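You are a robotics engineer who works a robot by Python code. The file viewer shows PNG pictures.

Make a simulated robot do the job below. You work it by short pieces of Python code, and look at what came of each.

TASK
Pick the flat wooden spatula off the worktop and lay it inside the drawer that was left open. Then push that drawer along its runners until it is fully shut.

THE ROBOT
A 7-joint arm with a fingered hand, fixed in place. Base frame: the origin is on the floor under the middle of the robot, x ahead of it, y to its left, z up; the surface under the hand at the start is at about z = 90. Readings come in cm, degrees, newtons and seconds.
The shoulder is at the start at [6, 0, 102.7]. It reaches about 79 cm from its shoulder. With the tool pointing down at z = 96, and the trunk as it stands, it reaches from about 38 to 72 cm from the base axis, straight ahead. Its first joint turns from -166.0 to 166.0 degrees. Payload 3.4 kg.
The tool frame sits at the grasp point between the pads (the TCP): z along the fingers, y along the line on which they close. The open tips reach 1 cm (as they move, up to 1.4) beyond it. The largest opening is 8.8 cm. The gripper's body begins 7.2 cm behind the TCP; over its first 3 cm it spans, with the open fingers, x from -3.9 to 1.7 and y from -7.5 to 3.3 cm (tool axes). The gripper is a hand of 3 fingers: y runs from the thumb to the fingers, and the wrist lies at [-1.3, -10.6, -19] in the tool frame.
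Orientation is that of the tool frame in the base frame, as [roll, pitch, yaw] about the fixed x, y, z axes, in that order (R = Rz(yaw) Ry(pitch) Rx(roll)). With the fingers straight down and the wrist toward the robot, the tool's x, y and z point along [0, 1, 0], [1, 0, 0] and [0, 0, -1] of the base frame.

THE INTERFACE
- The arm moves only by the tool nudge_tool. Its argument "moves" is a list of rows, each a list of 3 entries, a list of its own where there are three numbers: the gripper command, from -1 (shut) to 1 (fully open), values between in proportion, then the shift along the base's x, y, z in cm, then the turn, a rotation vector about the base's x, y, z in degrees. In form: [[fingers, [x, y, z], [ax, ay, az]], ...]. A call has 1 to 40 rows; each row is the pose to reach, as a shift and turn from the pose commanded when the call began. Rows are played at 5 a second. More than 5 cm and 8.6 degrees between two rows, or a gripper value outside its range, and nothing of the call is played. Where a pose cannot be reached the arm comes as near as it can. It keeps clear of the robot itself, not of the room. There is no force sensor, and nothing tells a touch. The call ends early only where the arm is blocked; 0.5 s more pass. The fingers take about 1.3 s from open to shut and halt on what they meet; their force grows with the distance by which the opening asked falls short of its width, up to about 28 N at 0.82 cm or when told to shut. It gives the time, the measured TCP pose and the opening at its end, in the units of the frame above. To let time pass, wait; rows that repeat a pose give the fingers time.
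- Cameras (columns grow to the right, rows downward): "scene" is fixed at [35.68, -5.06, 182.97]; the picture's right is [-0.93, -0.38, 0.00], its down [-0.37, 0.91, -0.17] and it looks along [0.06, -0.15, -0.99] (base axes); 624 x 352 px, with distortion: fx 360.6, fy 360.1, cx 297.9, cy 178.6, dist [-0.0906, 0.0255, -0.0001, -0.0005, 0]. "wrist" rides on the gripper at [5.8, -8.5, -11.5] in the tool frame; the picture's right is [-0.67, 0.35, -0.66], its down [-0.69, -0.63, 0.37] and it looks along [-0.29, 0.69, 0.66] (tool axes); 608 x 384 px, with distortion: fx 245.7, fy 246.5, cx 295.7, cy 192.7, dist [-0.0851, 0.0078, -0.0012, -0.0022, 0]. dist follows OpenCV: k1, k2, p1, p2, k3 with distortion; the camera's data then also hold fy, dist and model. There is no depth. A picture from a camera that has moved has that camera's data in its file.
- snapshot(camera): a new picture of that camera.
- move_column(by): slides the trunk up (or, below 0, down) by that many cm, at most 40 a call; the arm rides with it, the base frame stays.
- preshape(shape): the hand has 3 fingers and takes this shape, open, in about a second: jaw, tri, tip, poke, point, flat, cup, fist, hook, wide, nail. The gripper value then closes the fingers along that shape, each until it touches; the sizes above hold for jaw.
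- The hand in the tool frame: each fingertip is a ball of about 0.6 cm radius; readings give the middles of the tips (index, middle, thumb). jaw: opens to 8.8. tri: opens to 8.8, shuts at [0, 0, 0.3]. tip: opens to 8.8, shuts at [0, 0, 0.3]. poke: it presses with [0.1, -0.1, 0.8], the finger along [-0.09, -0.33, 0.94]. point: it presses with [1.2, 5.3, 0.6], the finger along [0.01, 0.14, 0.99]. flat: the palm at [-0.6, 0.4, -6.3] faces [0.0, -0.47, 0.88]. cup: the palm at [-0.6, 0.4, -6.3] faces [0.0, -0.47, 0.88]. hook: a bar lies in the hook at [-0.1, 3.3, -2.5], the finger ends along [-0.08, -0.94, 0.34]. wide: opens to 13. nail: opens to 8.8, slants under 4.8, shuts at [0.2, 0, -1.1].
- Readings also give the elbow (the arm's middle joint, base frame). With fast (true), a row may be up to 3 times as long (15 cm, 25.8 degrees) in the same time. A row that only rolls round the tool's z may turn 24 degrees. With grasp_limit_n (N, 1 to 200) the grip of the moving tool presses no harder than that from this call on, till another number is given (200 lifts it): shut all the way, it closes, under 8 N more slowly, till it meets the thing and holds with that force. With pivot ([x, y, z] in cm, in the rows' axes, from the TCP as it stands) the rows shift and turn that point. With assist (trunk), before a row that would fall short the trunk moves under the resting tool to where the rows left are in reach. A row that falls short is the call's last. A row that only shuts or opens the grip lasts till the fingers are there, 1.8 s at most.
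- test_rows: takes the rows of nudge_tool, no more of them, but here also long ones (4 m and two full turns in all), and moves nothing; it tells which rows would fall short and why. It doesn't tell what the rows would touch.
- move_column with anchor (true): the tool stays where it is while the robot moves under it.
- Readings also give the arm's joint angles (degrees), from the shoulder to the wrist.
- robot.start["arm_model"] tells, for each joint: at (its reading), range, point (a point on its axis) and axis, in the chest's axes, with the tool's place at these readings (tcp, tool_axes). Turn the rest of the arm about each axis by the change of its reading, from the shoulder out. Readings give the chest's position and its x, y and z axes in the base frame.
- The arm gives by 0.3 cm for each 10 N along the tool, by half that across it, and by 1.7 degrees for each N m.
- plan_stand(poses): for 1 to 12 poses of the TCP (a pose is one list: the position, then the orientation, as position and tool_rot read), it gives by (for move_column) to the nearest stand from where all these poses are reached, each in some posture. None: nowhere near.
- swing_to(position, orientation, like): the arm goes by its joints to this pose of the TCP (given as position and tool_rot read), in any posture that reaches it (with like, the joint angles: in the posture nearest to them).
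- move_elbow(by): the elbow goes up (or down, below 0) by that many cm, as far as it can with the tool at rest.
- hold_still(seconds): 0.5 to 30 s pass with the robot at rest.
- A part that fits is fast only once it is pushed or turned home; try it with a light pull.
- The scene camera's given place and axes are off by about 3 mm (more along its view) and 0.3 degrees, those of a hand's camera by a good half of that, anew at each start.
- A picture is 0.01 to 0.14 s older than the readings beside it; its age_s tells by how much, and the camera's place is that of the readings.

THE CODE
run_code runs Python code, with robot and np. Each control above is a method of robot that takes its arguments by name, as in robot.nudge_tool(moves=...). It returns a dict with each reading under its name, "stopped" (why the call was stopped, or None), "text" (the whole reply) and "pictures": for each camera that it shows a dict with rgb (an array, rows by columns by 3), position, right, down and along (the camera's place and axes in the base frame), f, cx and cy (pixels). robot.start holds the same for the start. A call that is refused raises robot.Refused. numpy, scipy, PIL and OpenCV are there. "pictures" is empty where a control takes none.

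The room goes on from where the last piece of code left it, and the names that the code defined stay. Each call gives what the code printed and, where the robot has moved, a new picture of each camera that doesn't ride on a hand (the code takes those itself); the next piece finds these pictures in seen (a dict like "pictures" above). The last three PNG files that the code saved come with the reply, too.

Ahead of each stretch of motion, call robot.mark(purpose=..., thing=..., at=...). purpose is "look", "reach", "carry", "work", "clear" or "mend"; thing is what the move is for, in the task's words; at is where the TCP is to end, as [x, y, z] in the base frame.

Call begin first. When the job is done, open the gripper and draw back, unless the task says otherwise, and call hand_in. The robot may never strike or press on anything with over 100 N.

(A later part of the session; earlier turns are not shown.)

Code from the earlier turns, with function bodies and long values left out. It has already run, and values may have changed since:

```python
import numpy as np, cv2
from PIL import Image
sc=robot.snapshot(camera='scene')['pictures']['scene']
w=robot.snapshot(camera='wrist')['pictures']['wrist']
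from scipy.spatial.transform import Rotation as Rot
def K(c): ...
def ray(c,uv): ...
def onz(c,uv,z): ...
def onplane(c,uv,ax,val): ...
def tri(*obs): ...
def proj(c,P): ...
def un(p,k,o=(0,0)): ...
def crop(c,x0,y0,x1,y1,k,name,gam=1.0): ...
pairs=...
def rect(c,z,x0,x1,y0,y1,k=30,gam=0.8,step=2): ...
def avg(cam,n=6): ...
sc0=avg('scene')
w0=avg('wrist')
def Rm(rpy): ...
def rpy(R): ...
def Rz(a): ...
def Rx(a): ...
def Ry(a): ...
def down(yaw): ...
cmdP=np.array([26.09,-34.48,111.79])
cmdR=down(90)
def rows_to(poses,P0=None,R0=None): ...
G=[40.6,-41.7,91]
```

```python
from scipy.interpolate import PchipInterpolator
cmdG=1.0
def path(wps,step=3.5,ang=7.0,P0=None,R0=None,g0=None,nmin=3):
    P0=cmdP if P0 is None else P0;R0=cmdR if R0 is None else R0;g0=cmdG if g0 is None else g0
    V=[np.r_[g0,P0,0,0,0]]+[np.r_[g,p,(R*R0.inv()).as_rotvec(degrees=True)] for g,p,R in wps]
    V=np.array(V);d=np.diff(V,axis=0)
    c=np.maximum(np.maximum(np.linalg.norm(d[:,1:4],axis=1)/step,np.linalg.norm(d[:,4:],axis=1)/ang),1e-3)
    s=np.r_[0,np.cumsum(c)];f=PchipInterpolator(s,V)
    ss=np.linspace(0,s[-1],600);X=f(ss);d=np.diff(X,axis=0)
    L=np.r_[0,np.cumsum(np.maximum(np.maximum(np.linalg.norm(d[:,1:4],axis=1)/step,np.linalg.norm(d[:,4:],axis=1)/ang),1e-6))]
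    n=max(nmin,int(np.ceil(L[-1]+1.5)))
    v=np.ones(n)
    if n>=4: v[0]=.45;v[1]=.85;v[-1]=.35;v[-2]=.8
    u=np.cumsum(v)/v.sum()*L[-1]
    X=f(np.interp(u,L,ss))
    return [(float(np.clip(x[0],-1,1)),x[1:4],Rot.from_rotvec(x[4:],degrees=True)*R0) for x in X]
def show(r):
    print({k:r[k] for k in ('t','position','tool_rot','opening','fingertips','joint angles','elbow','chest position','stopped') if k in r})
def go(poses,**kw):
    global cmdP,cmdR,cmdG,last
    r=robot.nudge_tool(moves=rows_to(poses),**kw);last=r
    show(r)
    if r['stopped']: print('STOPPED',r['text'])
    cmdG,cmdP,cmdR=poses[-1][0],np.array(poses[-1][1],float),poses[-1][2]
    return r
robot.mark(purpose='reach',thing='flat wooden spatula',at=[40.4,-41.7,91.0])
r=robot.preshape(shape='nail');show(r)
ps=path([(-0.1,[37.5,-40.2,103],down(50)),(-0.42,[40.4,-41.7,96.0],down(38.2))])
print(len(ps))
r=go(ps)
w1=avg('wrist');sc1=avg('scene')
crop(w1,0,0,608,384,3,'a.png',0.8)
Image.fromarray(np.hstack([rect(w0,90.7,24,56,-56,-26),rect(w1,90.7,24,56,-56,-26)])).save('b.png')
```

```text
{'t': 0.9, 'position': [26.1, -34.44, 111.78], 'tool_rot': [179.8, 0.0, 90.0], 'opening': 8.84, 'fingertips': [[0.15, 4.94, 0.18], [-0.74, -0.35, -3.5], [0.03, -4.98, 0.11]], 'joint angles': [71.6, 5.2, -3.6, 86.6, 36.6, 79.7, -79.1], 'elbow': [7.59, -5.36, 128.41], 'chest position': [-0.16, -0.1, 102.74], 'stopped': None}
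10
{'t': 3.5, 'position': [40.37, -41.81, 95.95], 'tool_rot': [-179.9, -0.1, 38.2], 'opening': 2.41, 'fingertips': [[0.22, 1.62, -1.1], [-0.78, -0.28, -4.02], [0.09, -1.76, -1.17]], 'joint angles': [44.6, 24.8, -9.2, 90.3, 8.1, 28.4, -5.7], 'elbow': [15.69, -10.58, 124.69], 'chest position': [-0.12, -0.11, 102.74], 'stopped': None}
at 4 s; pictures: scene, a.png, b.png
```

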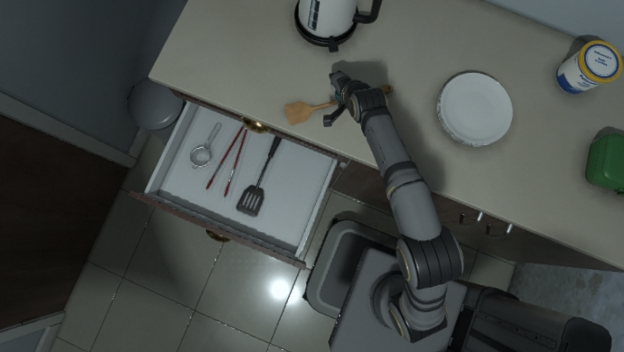

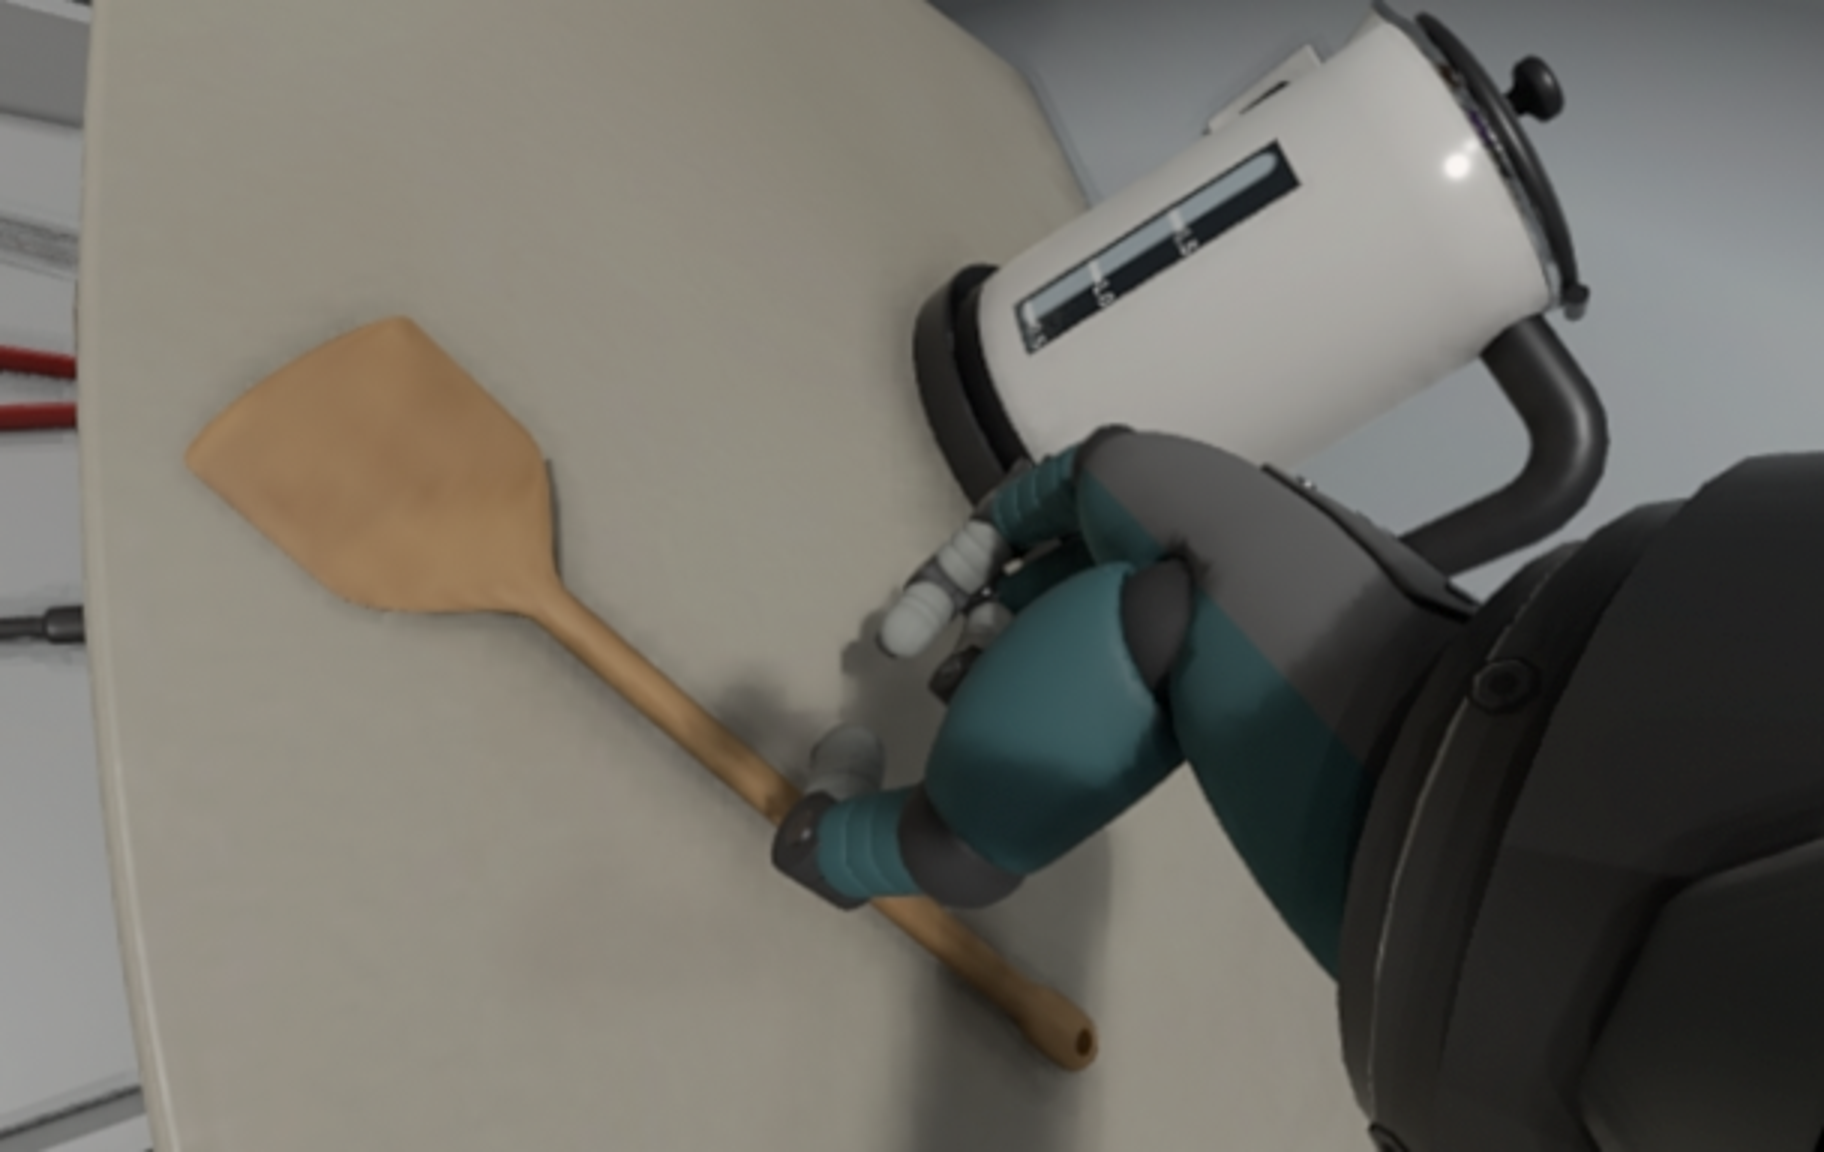

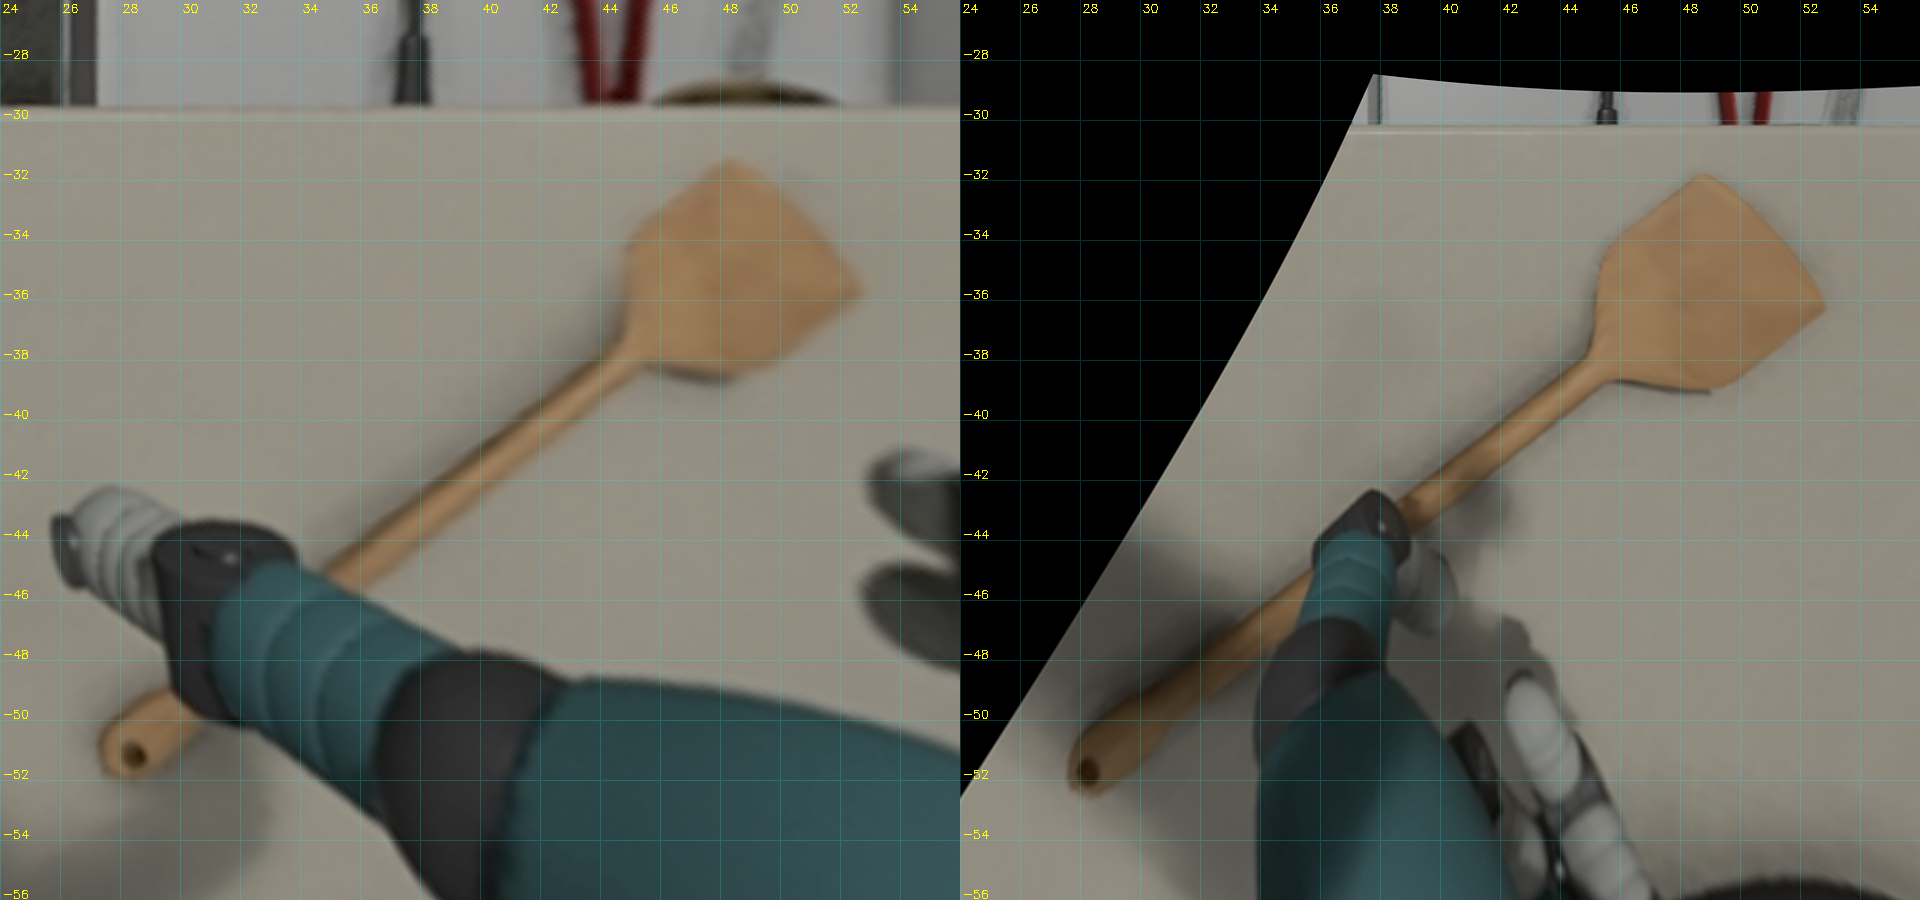

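```python
def tips_base(r):
    R=Rm(r['tool_rot']);return np.array(r['position'])+R.apply(np.array(r['fingertips']))
r1=last
print(tips_base(r1),proj(w1,tips_base(r1))*3+1)
def mk(c,pts,x0,y0,x1,y1,k,gam=.8,rad=None):
    a=c['rgb'][y0:y1,x0:x1].astype(float)/255;a=(a**gam*255).astype(np.uint8)
    im=np.array(Image.fromarray(a).resize(((x1-x0)*k,(y1-y0)*k),Image.BICUBIC))
    for P in pts:
        u=proj(c,P)[0];q=(int((u[0]-x0+.5)*k),int((u[1]-y0+.5)*k))
        cv2.drawMarker(im,q,(255,0,0),0,9,1)
        if rad: cv2.circle(im,q,int(rad*c['f']*k/np.dot(np.array(P)-c['position'],c['along'])),(255,255,0),1)
    return im
Image.fromarray(mk(w1,tips_base(r1),230,170,380,370,6,rad=.6)).save('a.png')
pairs={'hole':((1190,178),(420,1152),(1084,1042)),'A':((150,357),(389,155),(408,317)),'B':((207,553),(222,130),(186,460)),'neck':((445,385),(329,362),(552,602))}
obs={}
for k,(a,b,c) in pairs.items():
    o=[(sc0,un(a,10,(270,70))),(w0,un(b,6,(210,140))),(w1,un(c,3))];obs[k]=o
    print(k,*tri(*o),'| w0w1',*tri(o[1],o[2]),'| scw1',*tri(o[0],o[2]))
```

```text
[[ 41.54 -42.95  97.05]
 [ 39.58 -42.08  99.97]
 [ 39.35 -40.37  97.12]] [[ 909.1   638.77]
 [1025.52  699.44]
 [ 854.6   770.81]]
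hole [ 28.32 -51.71  90.8 ] [0.55, 0.52, 0.05] | w0w1 [ 28.47 -51.16  91.01] [0.15, 0.15] | scw1 [ 27.97 -52.51  90.18] [0.13, 0.13]
A [ 52.23 -36.02  91.5 ] [0.34, 0.41, 0.08] | w0w1 [ 51.76 -35.74  91.92] [0.24, 0.24] | scw1 [ 52.3  -36.25  91.45] [0.14, 0.14]
B [ 48.84 -31.75  90.51] [0.42, 0.48, 0.06] | w0w1 [ 49.34 -31.58  89.69] [0.24, 0.24] | scw1 [ 48.8  -31.94  90.81] [0.17, 0.17]
neck [ 44.85 -38.32  91.02] [0.46, 0.41, 0.22] | w0w1 [ 45.18 -38.27  90.47] [0.2, 0.2] | scw1 [ 44.69 -38.11  92.11] [0.28, 0.28]
at 4 s; pictures: a.png
```

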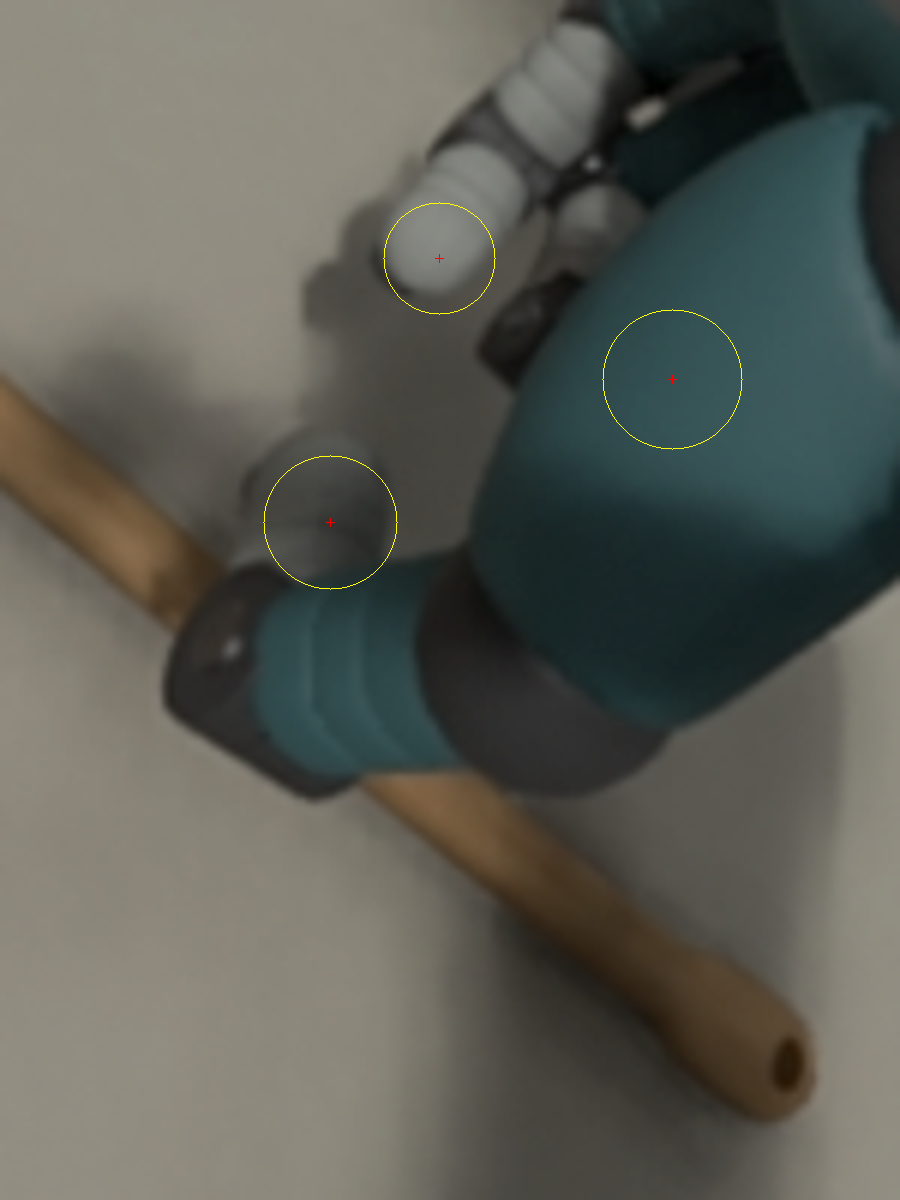

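```python
from scipy.optimize import least_squares
def adj(c,x,wrist):
    c2=dict(c);B=np.c_[c['right'],c['down'],c['along']]
    B2=B@Rot.from_rotvec(x[3:6],degrees=True).as_matrix()
    c2['position']=c['position']+B@x[:3];c2['right'],c2['down'],c2['along']=B2.T
    return c2
pts={}
for k,o in obs.items(): pts[k]=[('s',o[0][1]),('w0',o[1][1]),('w1',o[2][1])]
pts['junc']=[('s',un((750,485),5,(120,60))),('w0',un((957,802),5,(0,20))),('w1',un((47,624),3))]
pts['corner']=[('s',un((143,84),5,(120,60))),('w0',un((622,168),2))]
pts['tong1']=[('s',un((434,645),5,(120,60))),('w0',un((895,432),5,(0,20)))]
pts['tong2']=[('s',un((524,684),5,(120,60))),('w0',un((812,480),5,(0,20)))]
pts['blkneck']=[('s',un((686,635),5,(120,60))),('w0',un((790,660),5,(0,20)))]
pts['frontjoint']=[('s',un((876,1000),5,(120,60))),('w0',un((48,476),5,(0,20)))]
pts['frontfar']=[('s',un((45,667),5,(120,60))),('w0',un((1025,103),5,(0,20)))]
cams={'s':sc0,'w0':w0,'w1':w1}
names=list(pts)
X0=np.array([tri(*[(cams[c],u) for c,u in pts[k]])[0] for k in names])
tipobs=[(0,un((432,243),6,(230,170))),(2,un((314,497),6,(230,170)))]
def res(x):
    C={'s':adj(sc0,x[:6],0),'w0':adj(w0,x[6:12],1),'w1':adj(w1,x[6:12],1)}
    for j,k in enumerate(('w0','w1')): C[k]=adj(C[k],x[12+6*j:18+6*j],1)
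    X=x[24:].reshape(-1,3);r=[x[:6]/[.3,.3,.5,.3,.3,.3],x[6:12]/.18,x[12:24]/np.tile([.04]*3+[.08]*3,2)]
    for k,P in zip(names,X):
        for c,u in pts[k]: r.append((proj(C[c],P)[0]-u)/(0.7 if k not in('neck',) else 1.5))
    for i,u in tipobs: r.append((proj(C['w1'],tips_base(r1)[i])[0]-u)/2.5)
    r.append([(X[names.index('corner')][2]-90)/.4])
    return np.concatenate(r)
sol=least_squares(res,np.r_[np.zeros(24),X0.ravel()],loss='soft_l1')
x=sol.x;print(x[:6],x[6:12],x[12:24],sol.cost)
cov=np.linalg.inv(sol.jac.T@sol.jac);sd=np.sqrt(np.diag(cov))
for i,k in enumerate(names): print(k,x[24+3*i:27+3*i],sd[24+3*i:27+3*i])
dS,dW=x[:6].copy(),x[6:12].copy()
S0=adj(sc0,dS,0);W0=adj(adj(w0,dW,1),x[12:18],1);W1=adj(adj(w1,dW,1),x[18:24],1)
Image.fromarray(np.hstack([rect(c,90.7,32,54,-50,-28,k=30,step=1) for c in (S0,W0,W1)])).save('b.png')
```

```text
[-0.01  0.08  0.06 -0.24 -0.06  0.15] [ 0.07  0.16 -0.21 -0.16  0.16 -0.11] [ 0.01  0.01  0.   -0.03  0.06 -0.01 -0.01 -0.   -0.01  0.01 -0.03 -0.01] 6.30028054774913
hole [ 28.12 -51.37  91.15] [0.12 0.16 0.21]
A [ 52.19 -36.1   91.29] [0.32 0.19 0.42]
B [ 48.83 -31.73  90.15] [0.24 0.16 0.41]
neck [ 44.97 -38.43  90.54] [0.28 0.29 0.66]
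junc [ 55.04 -26.51  63.08] [0.33 0.22 0.73]
corner [ 91.42 -30.32  89.77] [0.5  0.31 0.38]
tong1 [70.52 -8.45 63.23] [0.51 0.34 0.77]
tong2 [63.85 -8.35 63.02] [0.46 0.33 0.77]
blkneck [ 55.04 -15.39  62.27] [0.41 0.29 0.81]
frontjoint [33.93  1.77 72.74] [0.28 0.47 0.74]
frontfar [90.51  2.52 71.96] [0.64 0.4  0.69]
at 4 s; pictures: b.png
```

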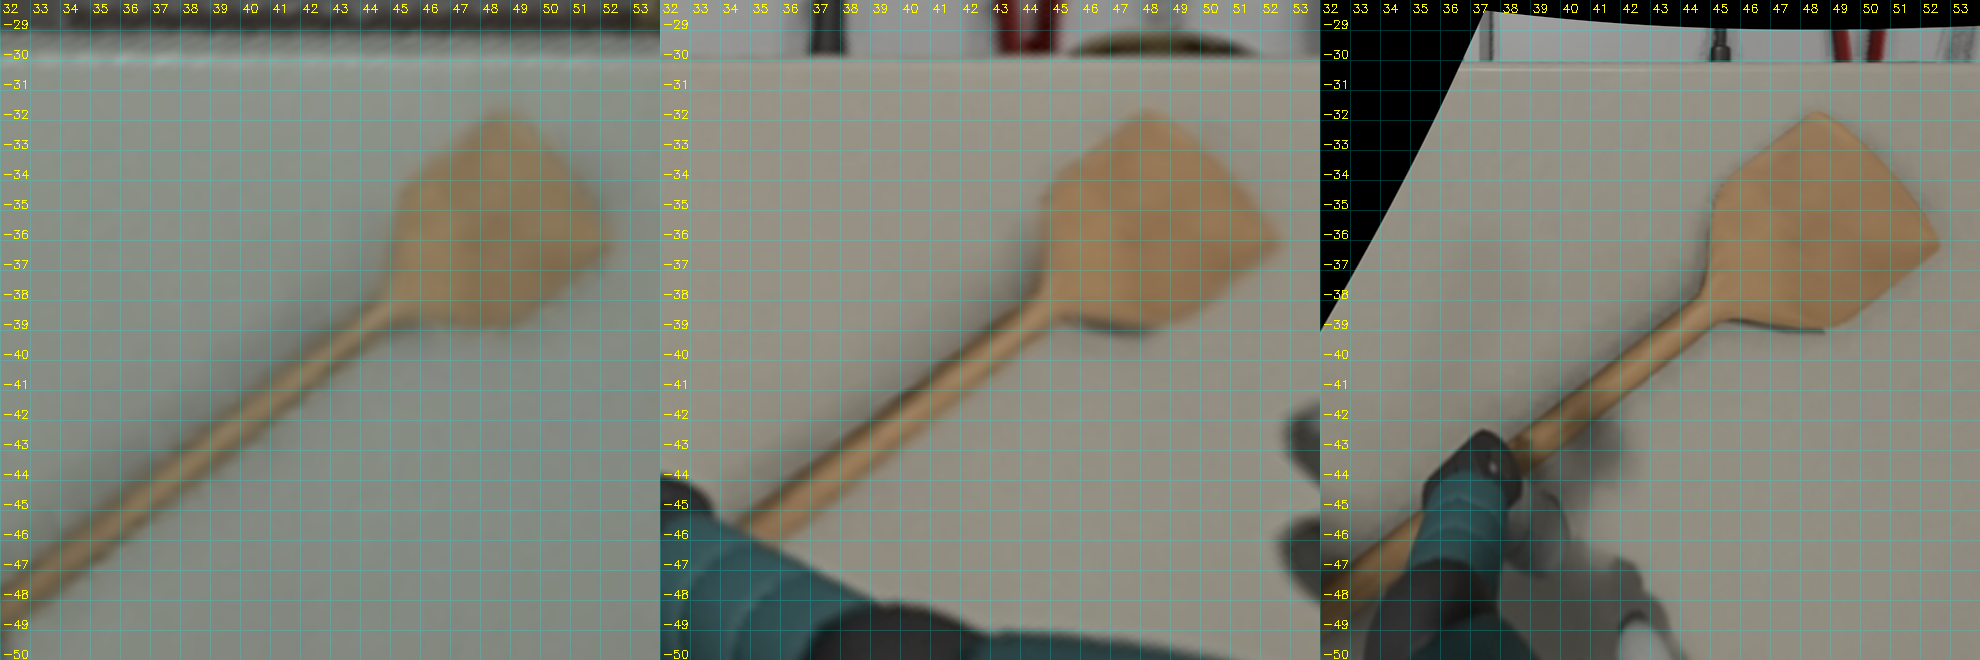

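```python
Rg=down(38.2)
r=go([(-0.42,[40.4,-41.85,94.5],Rg),(-0.42,[40.4,-41.95,92.3],Rg),(-0.42,[40.4,-41.97,90.7],Rg),(-0.42,[40.4,-41.97,89.9],Rg),(-0.42,[40.4,-41.97,89.5],Rg)])
print(tips_base(r))
w2=avg('wrist');W2=adj(w2,dW,1)
Image.fromarray(mk(W2,tips_base(r)[[0,2]],200,150,400,330,6,rad=.6)).save('a.png')
Image.fromarray(np.hstack([rect(c,90.7,26,54,-54,-28,k=30,step=1) for c in (W1,W2)])).save('b.png')
```

```text
{'t': 4.8, 'position': [40.44, -41.96, 89.66], 'tool_rot': [-179.9, -0.1, 38.3], 'opening': 2.45, 'fingertips': [[0.24, 1.79, -1.1], [-0.67, -0.27, -3.88], [0.08, -1.91, -1.12]], 'joint angles': [46.4, 30.6, -6.9, 94.2, 10.2, 18.7, -8.1], 'elbow': [16.98, -12.08, 123.26], 'chest position': [-0.12, -0.11, 102.75], 'stopped': None}
[[ 41.74 -43.22  90.76]
 [ 39.75 -42.17  93.54]
 [ 39.32 -40.41  90.78]]
at 5 s; pictures: scene, a.png, b.png
```

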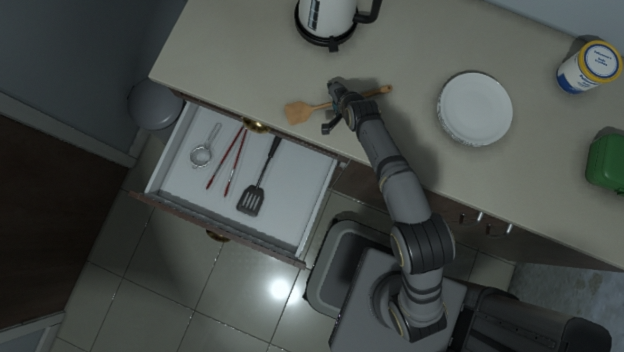

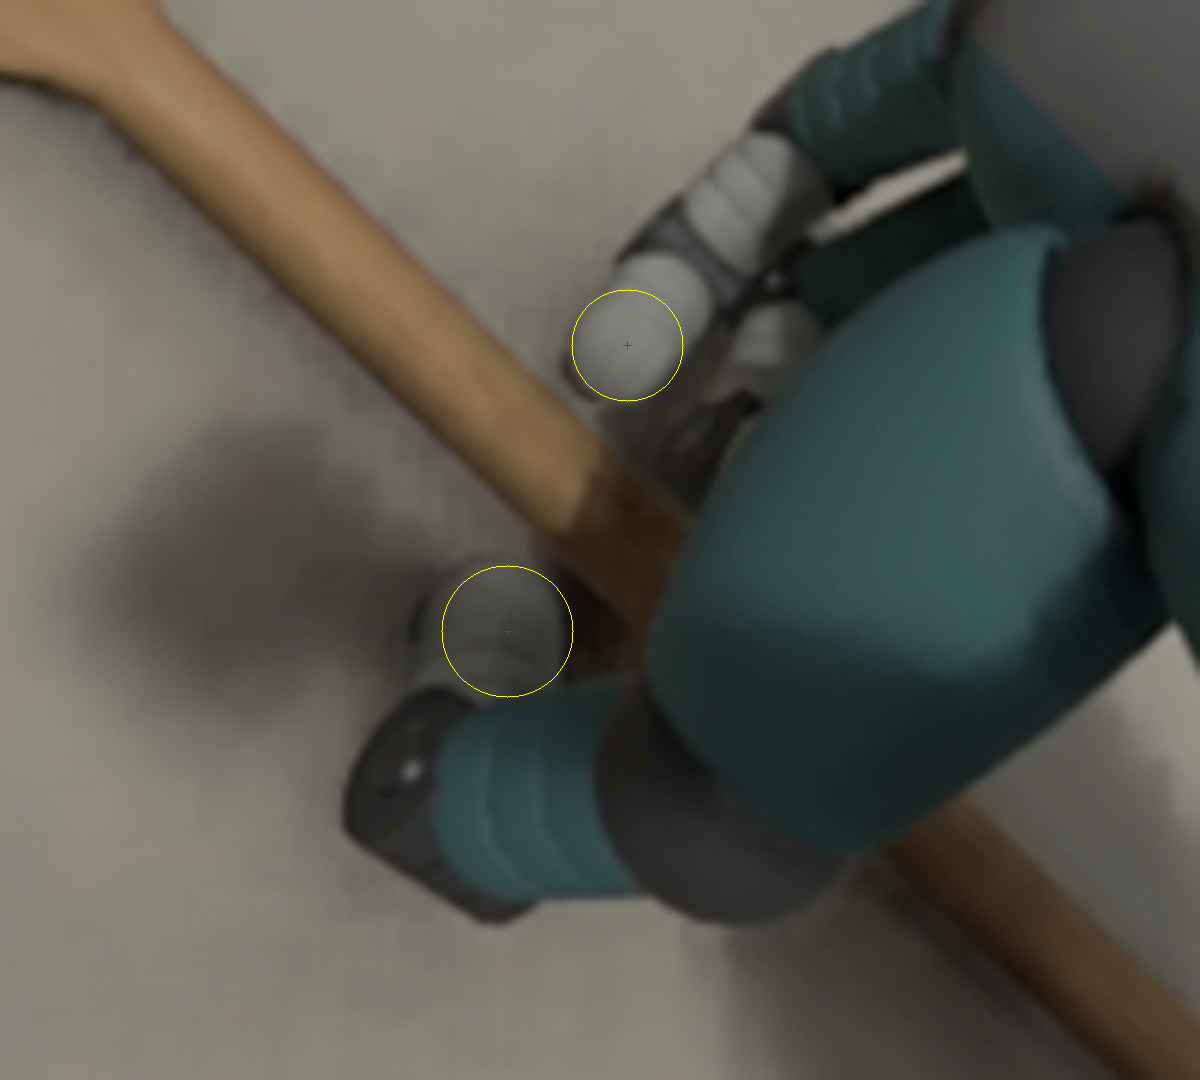

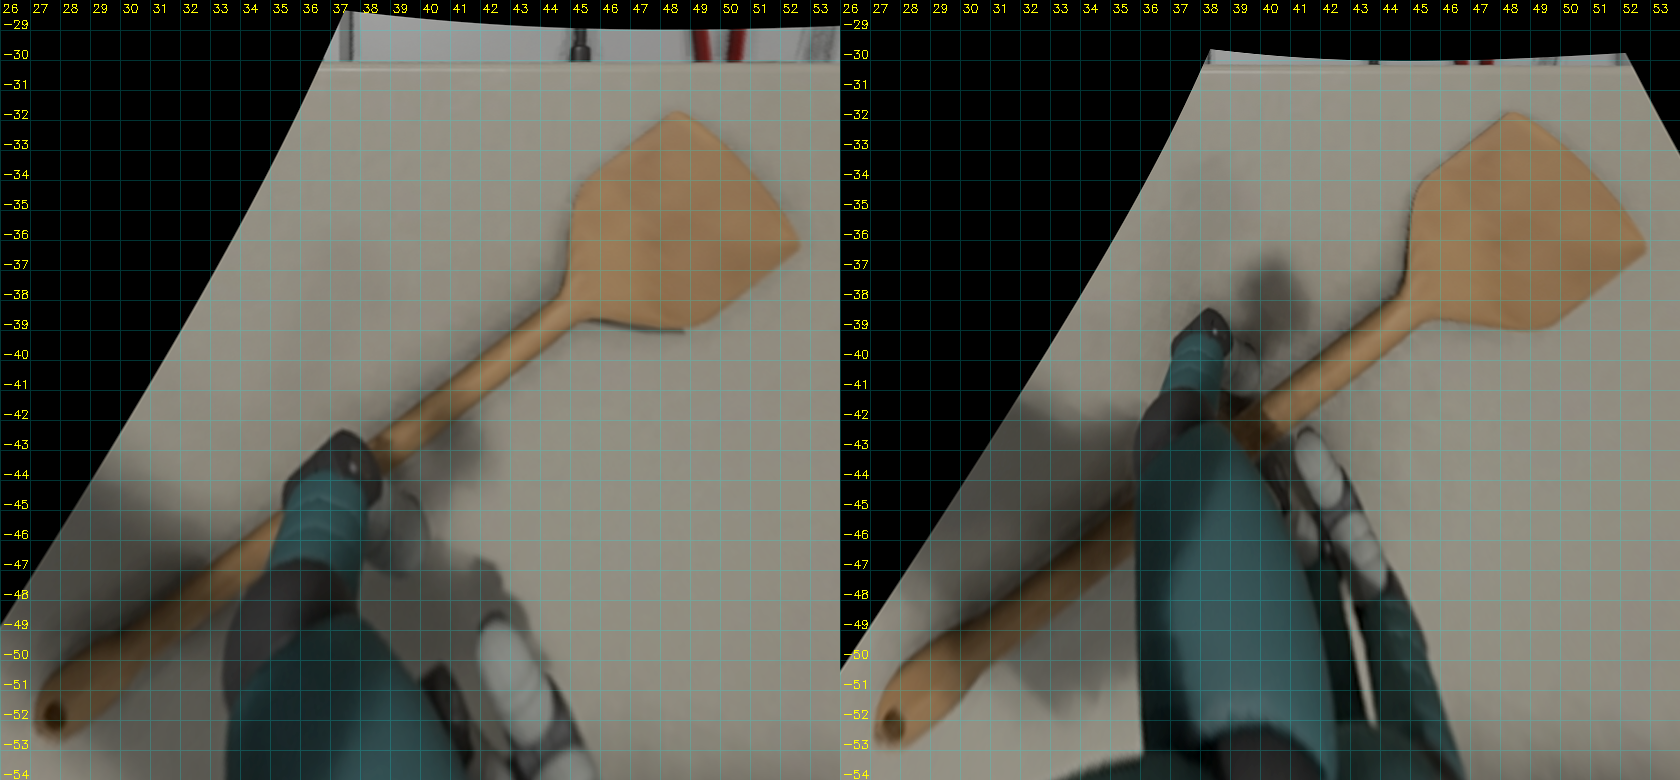

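```python
r=go([(-1,[40.4,-41.97,89.5],Rg)],grasp_limit_n=5)
w3=avg('wrist',3);W3=adj(w3,dW,1)
Image.fromarray(mk(W3,tips_base(r)[[0,2]],200,150,400,330,5,rad=.6)).save('a.png')
if 0.4<r['opening']<1.9:
    robot.mark(purpose='carry',thing='flat wooden spatula',at=[43.0,-16.0,62.5])
    r=go([(-1,[40.4,-41.97,z],Rg) for z in (90.3,91.1,91.9,92.7,93.5)])
    w4=avg('wrist',3);W4=adj(w4,dW,1)
    Image.fromarray(np.vstack([mk(W3,[],0,0,608,384,2),mk(W4,[],0,0,608,384,2)])).save('b.png')
```

```text
{'t': 5.6, 'position': [40.48, -41.95, 89.64], 'tool_rot': [180.0, -0.1, 38.3], 'opening': 1.41, 'fingertips': [[0.28, 1.07, -1.01], [-0.67, -0.27, -3.88], [0.17, -1.39, -1.06]], 'joint angles': [46.4, 30.7, -7.0, 94.1, 10.2, 18.6, -8.0], 'elbow': [16.98, -12.08, 123.26], 'chest position': [-0.12, -0.1, 102.74], 'stopped': None}
{'t': 7.2, 'position': [40.52, -41.91, 93.41], 'tool_rot': [180.0, -0.1, 38.3], 'opening': 0.62, 'fingertips': [[0.27, 0.8, -0.99], [-0.69, -0.16, -4.86], [0.15, -1.18, -1.17]], 'joint angles': [45.1, 27.0, -8.6, 91.9, 9.0, 24.6, -6.6], 'elbow': [16.03, -10.94, 124.38], 'chest position': [-0.12, -0.11, 102.74], 'stopped': None}
at 7 s; pictures: scene, a.png, b.png
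```

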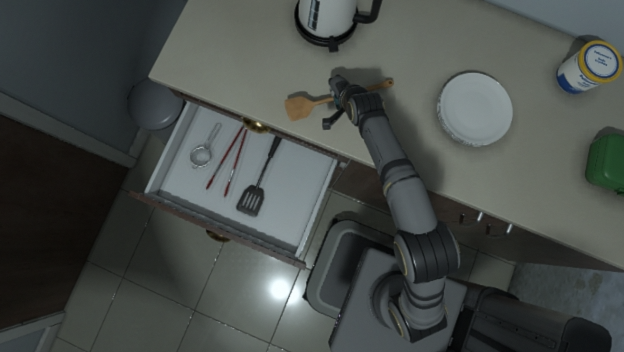

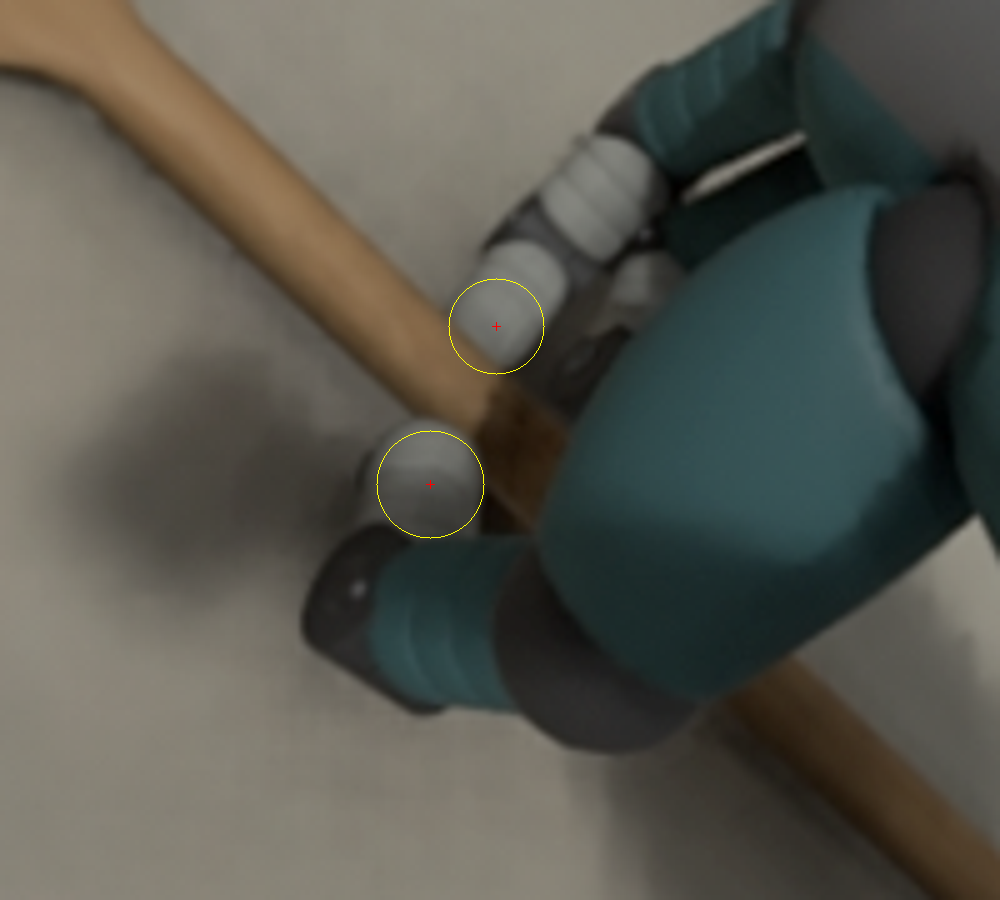

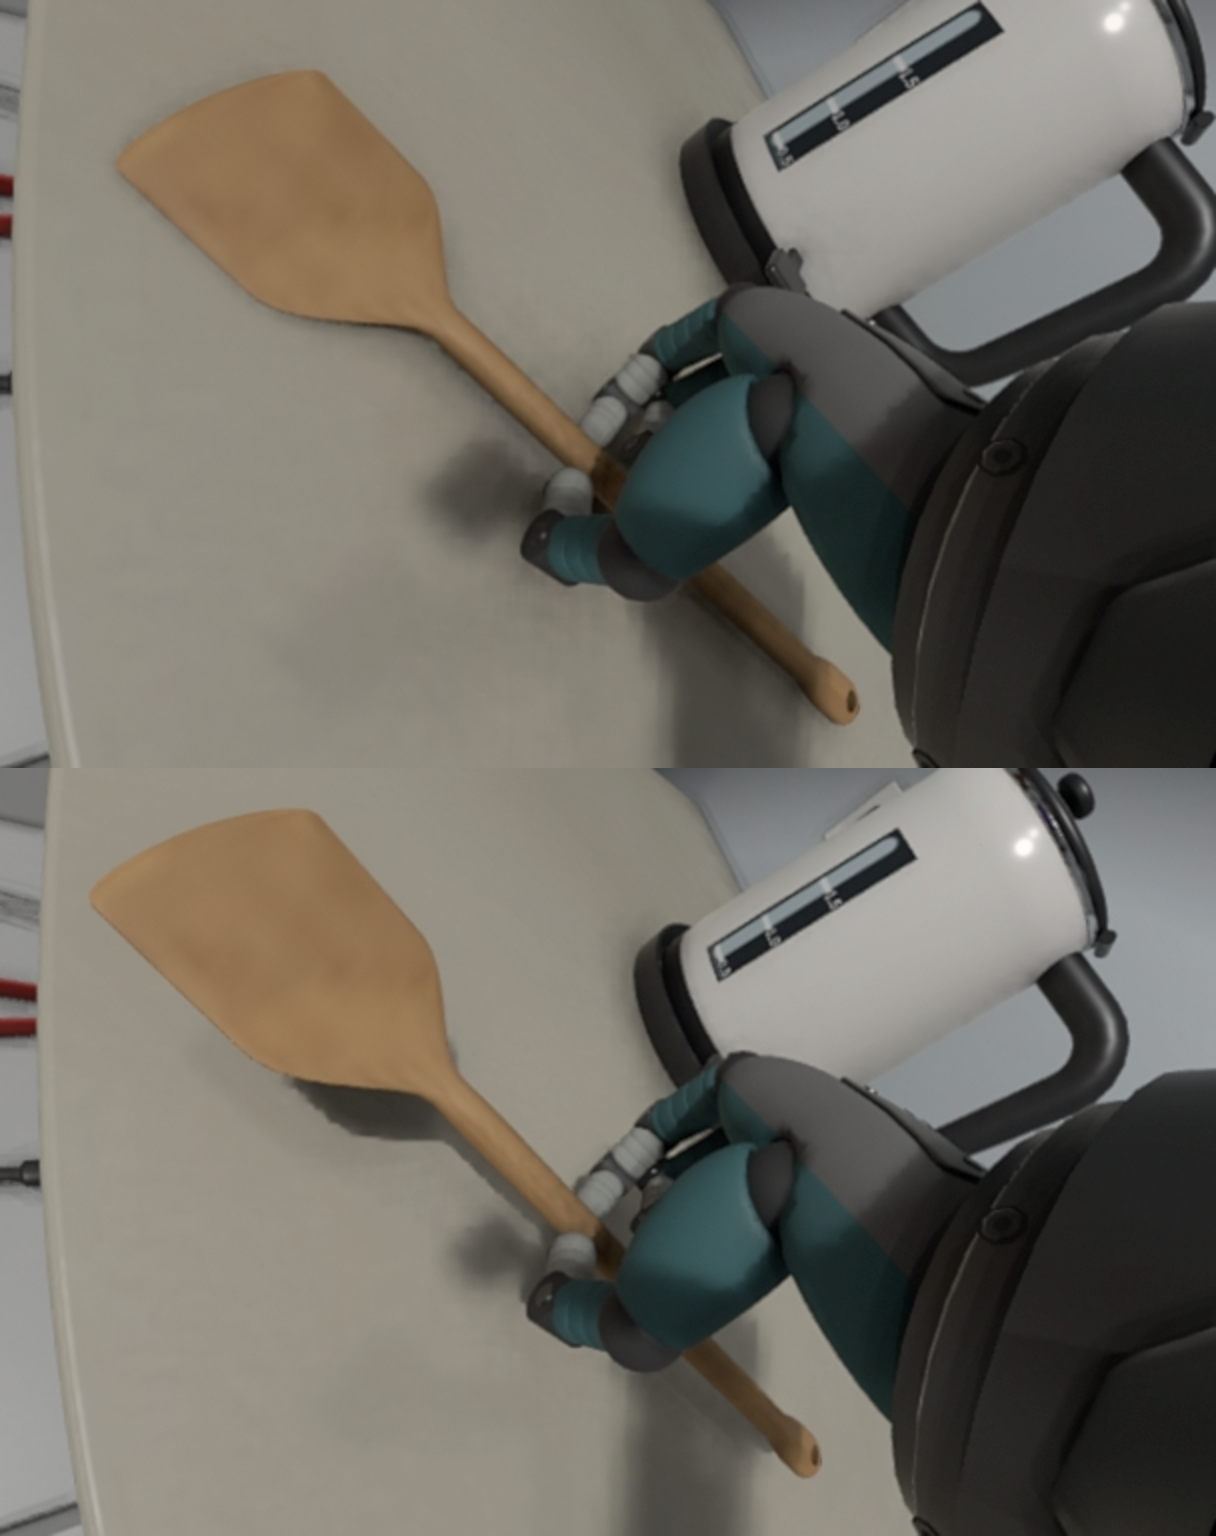

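```python
r4=last
w4=avg('wrist');W4=adj(w4,dW,1);S4=adj(avg('scene'),dS,0)
crop(S4,270,60,410,135,10,'a.png');crop(W4,330,280,430,370,10,'b.png',.7)
W2=adj(w2,dW,1)
crop(W2,330,280,440,370,10,'c.png',.7)
# model of the spatula from the views on the table
M={}
M['A']=tri((W1,un((408,317),3)),(W3,un((321,71),2)),(S0,obs['A'][0][1]),(W0,obs['A'][1][1]))
M['B']=tri((W1,un((186,460),3)),(W3,un((117,163),2)),(S0,obs['B'][0][1]),(W0,obs['B'][1][1]))
M['H']=tri((W1,un((1084,1042),3)),(W3,un((851,701),2)),(S0,obs['hole'][0][1]),(W0,obs['hole'][1][1]))
print(M)
```

```text
{'A': (array([ 52.21, -36.05,  91.25]), [0.07, 0.04, 0.08, 0.05]), 'B': (array([ 48.84, -31.72,  90.17]), [0.03, 0.01, 0.06, 0.05]), 'H': (array([ 28.1 , -51.46,  91.08]), [0.04, 0.06, 0.1, 0.08])}
at 7 s; pictures: a.png, b.png, c.png
```

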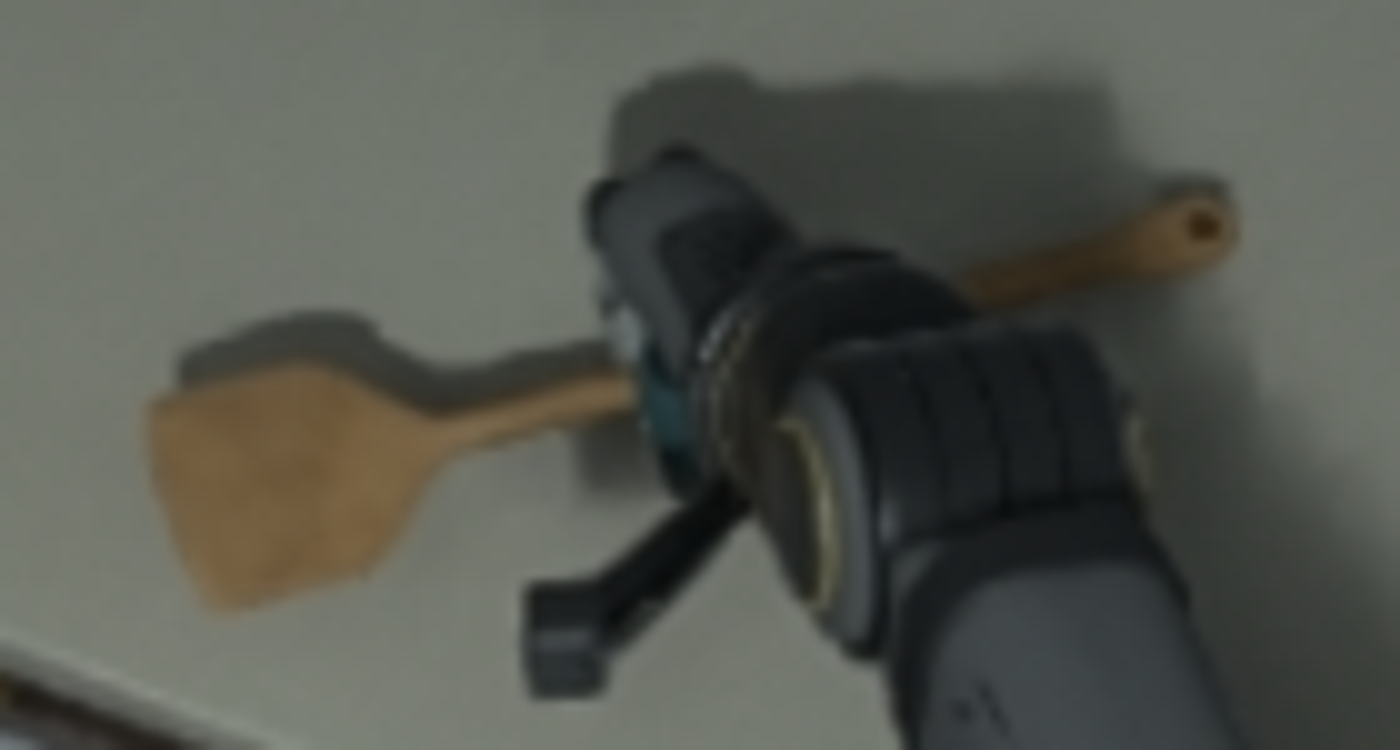

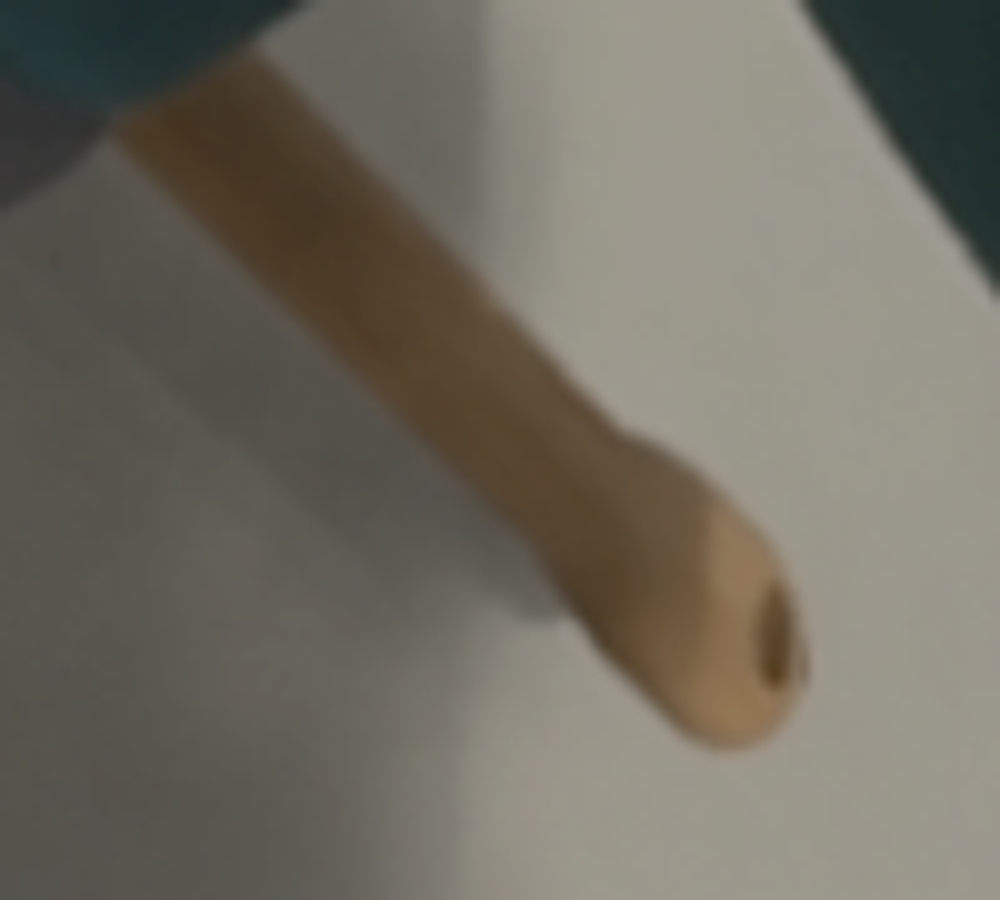

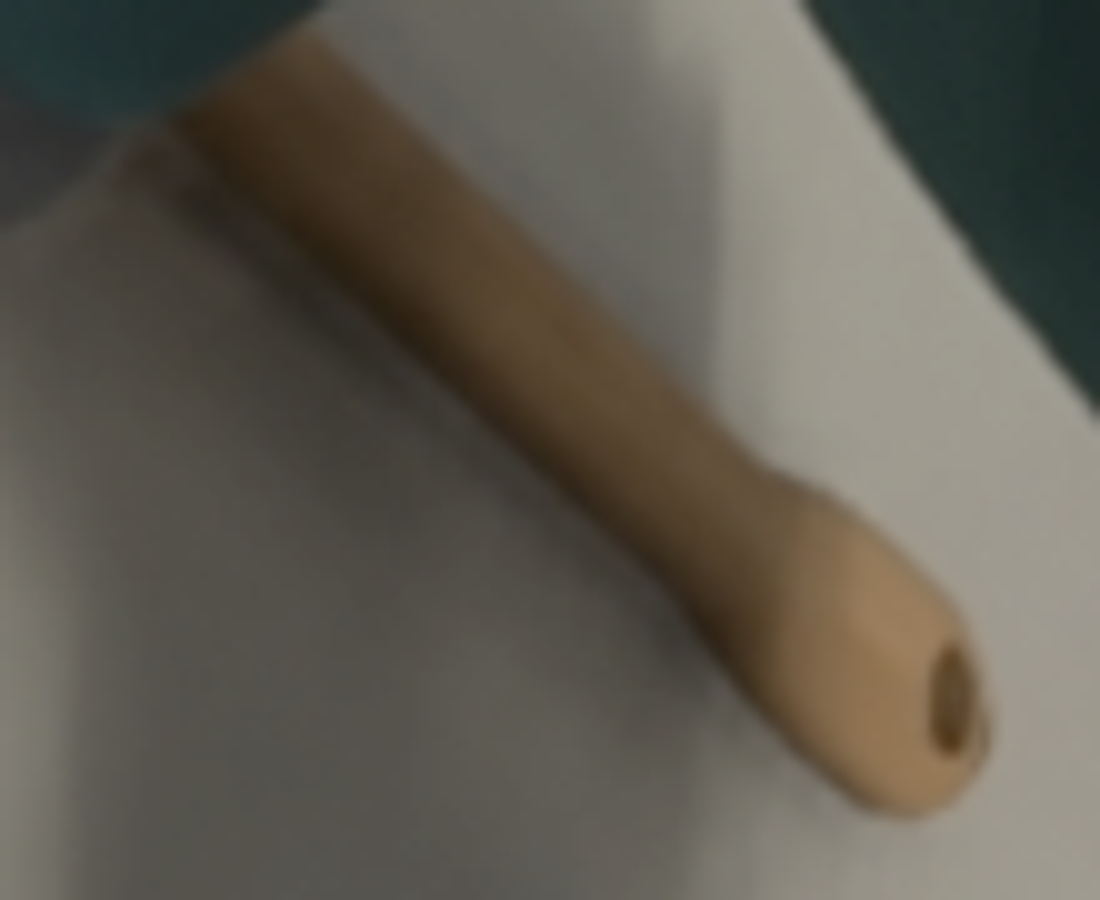

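```python
Gp=np.array([40.5,-41.8,90.7])
ax=np.array([np.cos(np.radians(38.2)),np.sin(np.radians(38.2)),0])
Mp={k:v[0] for k,v in M.items()}
Mp['E']=Mp['H']-ax*0.9-[0,0,.5]; Mp['G']=Gp
Mp['T']=(Mp['A']+Mp['B'])/2+ax*0.35
def fitpose(ob,Pg,R0):
    def T(x,P): return (Rot.from_rotvec(x[3:],degrees=True)*R0).apply(P-Gp)+Pg+x[:3]
    def f(x): return np.concatenate([(proj(c,T(x,Mp[k]))[0]-u) for c,k,u in ob]+[x[:3]/.3])
    s=least_squares(f,np.zeros(6));print('fit',s.x,'res',s.fun)
    return {k:T(s.x,P) for k,P in Mp.items()}
ob=[(S4,'H',un((1204,224),10,(270,60))),(S4,'A',un((148,405),10,(270,60))),(S4,'B',un((215,612),10,(270,60))),
    (W4,'H',un((775,637),10,(330,280))),(W4,'A',un((313,811-768),2)),(W4,'B',un((91,897-768),2))]
F=fitpose(ob,tips_base(r4)[[0,2]].mean(0),Rot.identity())
R4=Rm(r4['tool_rot']);Ft={k:R4.inv().apply(v-np.array(r4['position'])) for k,v in F.items()}
for k in F: print(k,F[k],Ft[k])
d=F['T']-F['E'];print(np.linalg.norm(d),np.degrees(np.arcsin(d[2]/np.linalg.norm(d))))
Image.fromarray(np.hstack([rect(S0,72.6,26,66,-40,8,k=22),rect(W0,72.6,26,66,-40,8,k=22)])).save('a.png')
Image.fromarray(np.hstack([rect(S0,62.5,30,74,-40,4,k=22),rect(W0,62.5,30,74,-40,4,k=22)])).save('b.png')
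```

```text
fit [-0.07 -0.02  0.11  7.46 -1.22  2.49] res [-0.78  0.25 -0.15  0.1  -0.3   0.06  0.08 -0.09  0.34  0.15 -0.19  0.03
 -0.24 -0.07  0.37]
A [ 51.93 -35.54  96.17] [12.91  2.07 -2.74]
B [ 48.39 -31.25  95.58] [12.78 -3.49 -2.15]
H [ 28.53 -51.79  93.43] [-15.53   0.32  -0.05]
E [ 27.86 -52.3   92.85] [-16.38   0.31   0.53]
G [ 40.49 -41.65  94.6 ] [ 0.14 -0.22 -1.19]
T [ 50.42 -33.17  95.91] [13.19 -0.72 -2.48]
29.739001095001758 5.908854214837217
at 7 s; pictures: a.png, b.png
```

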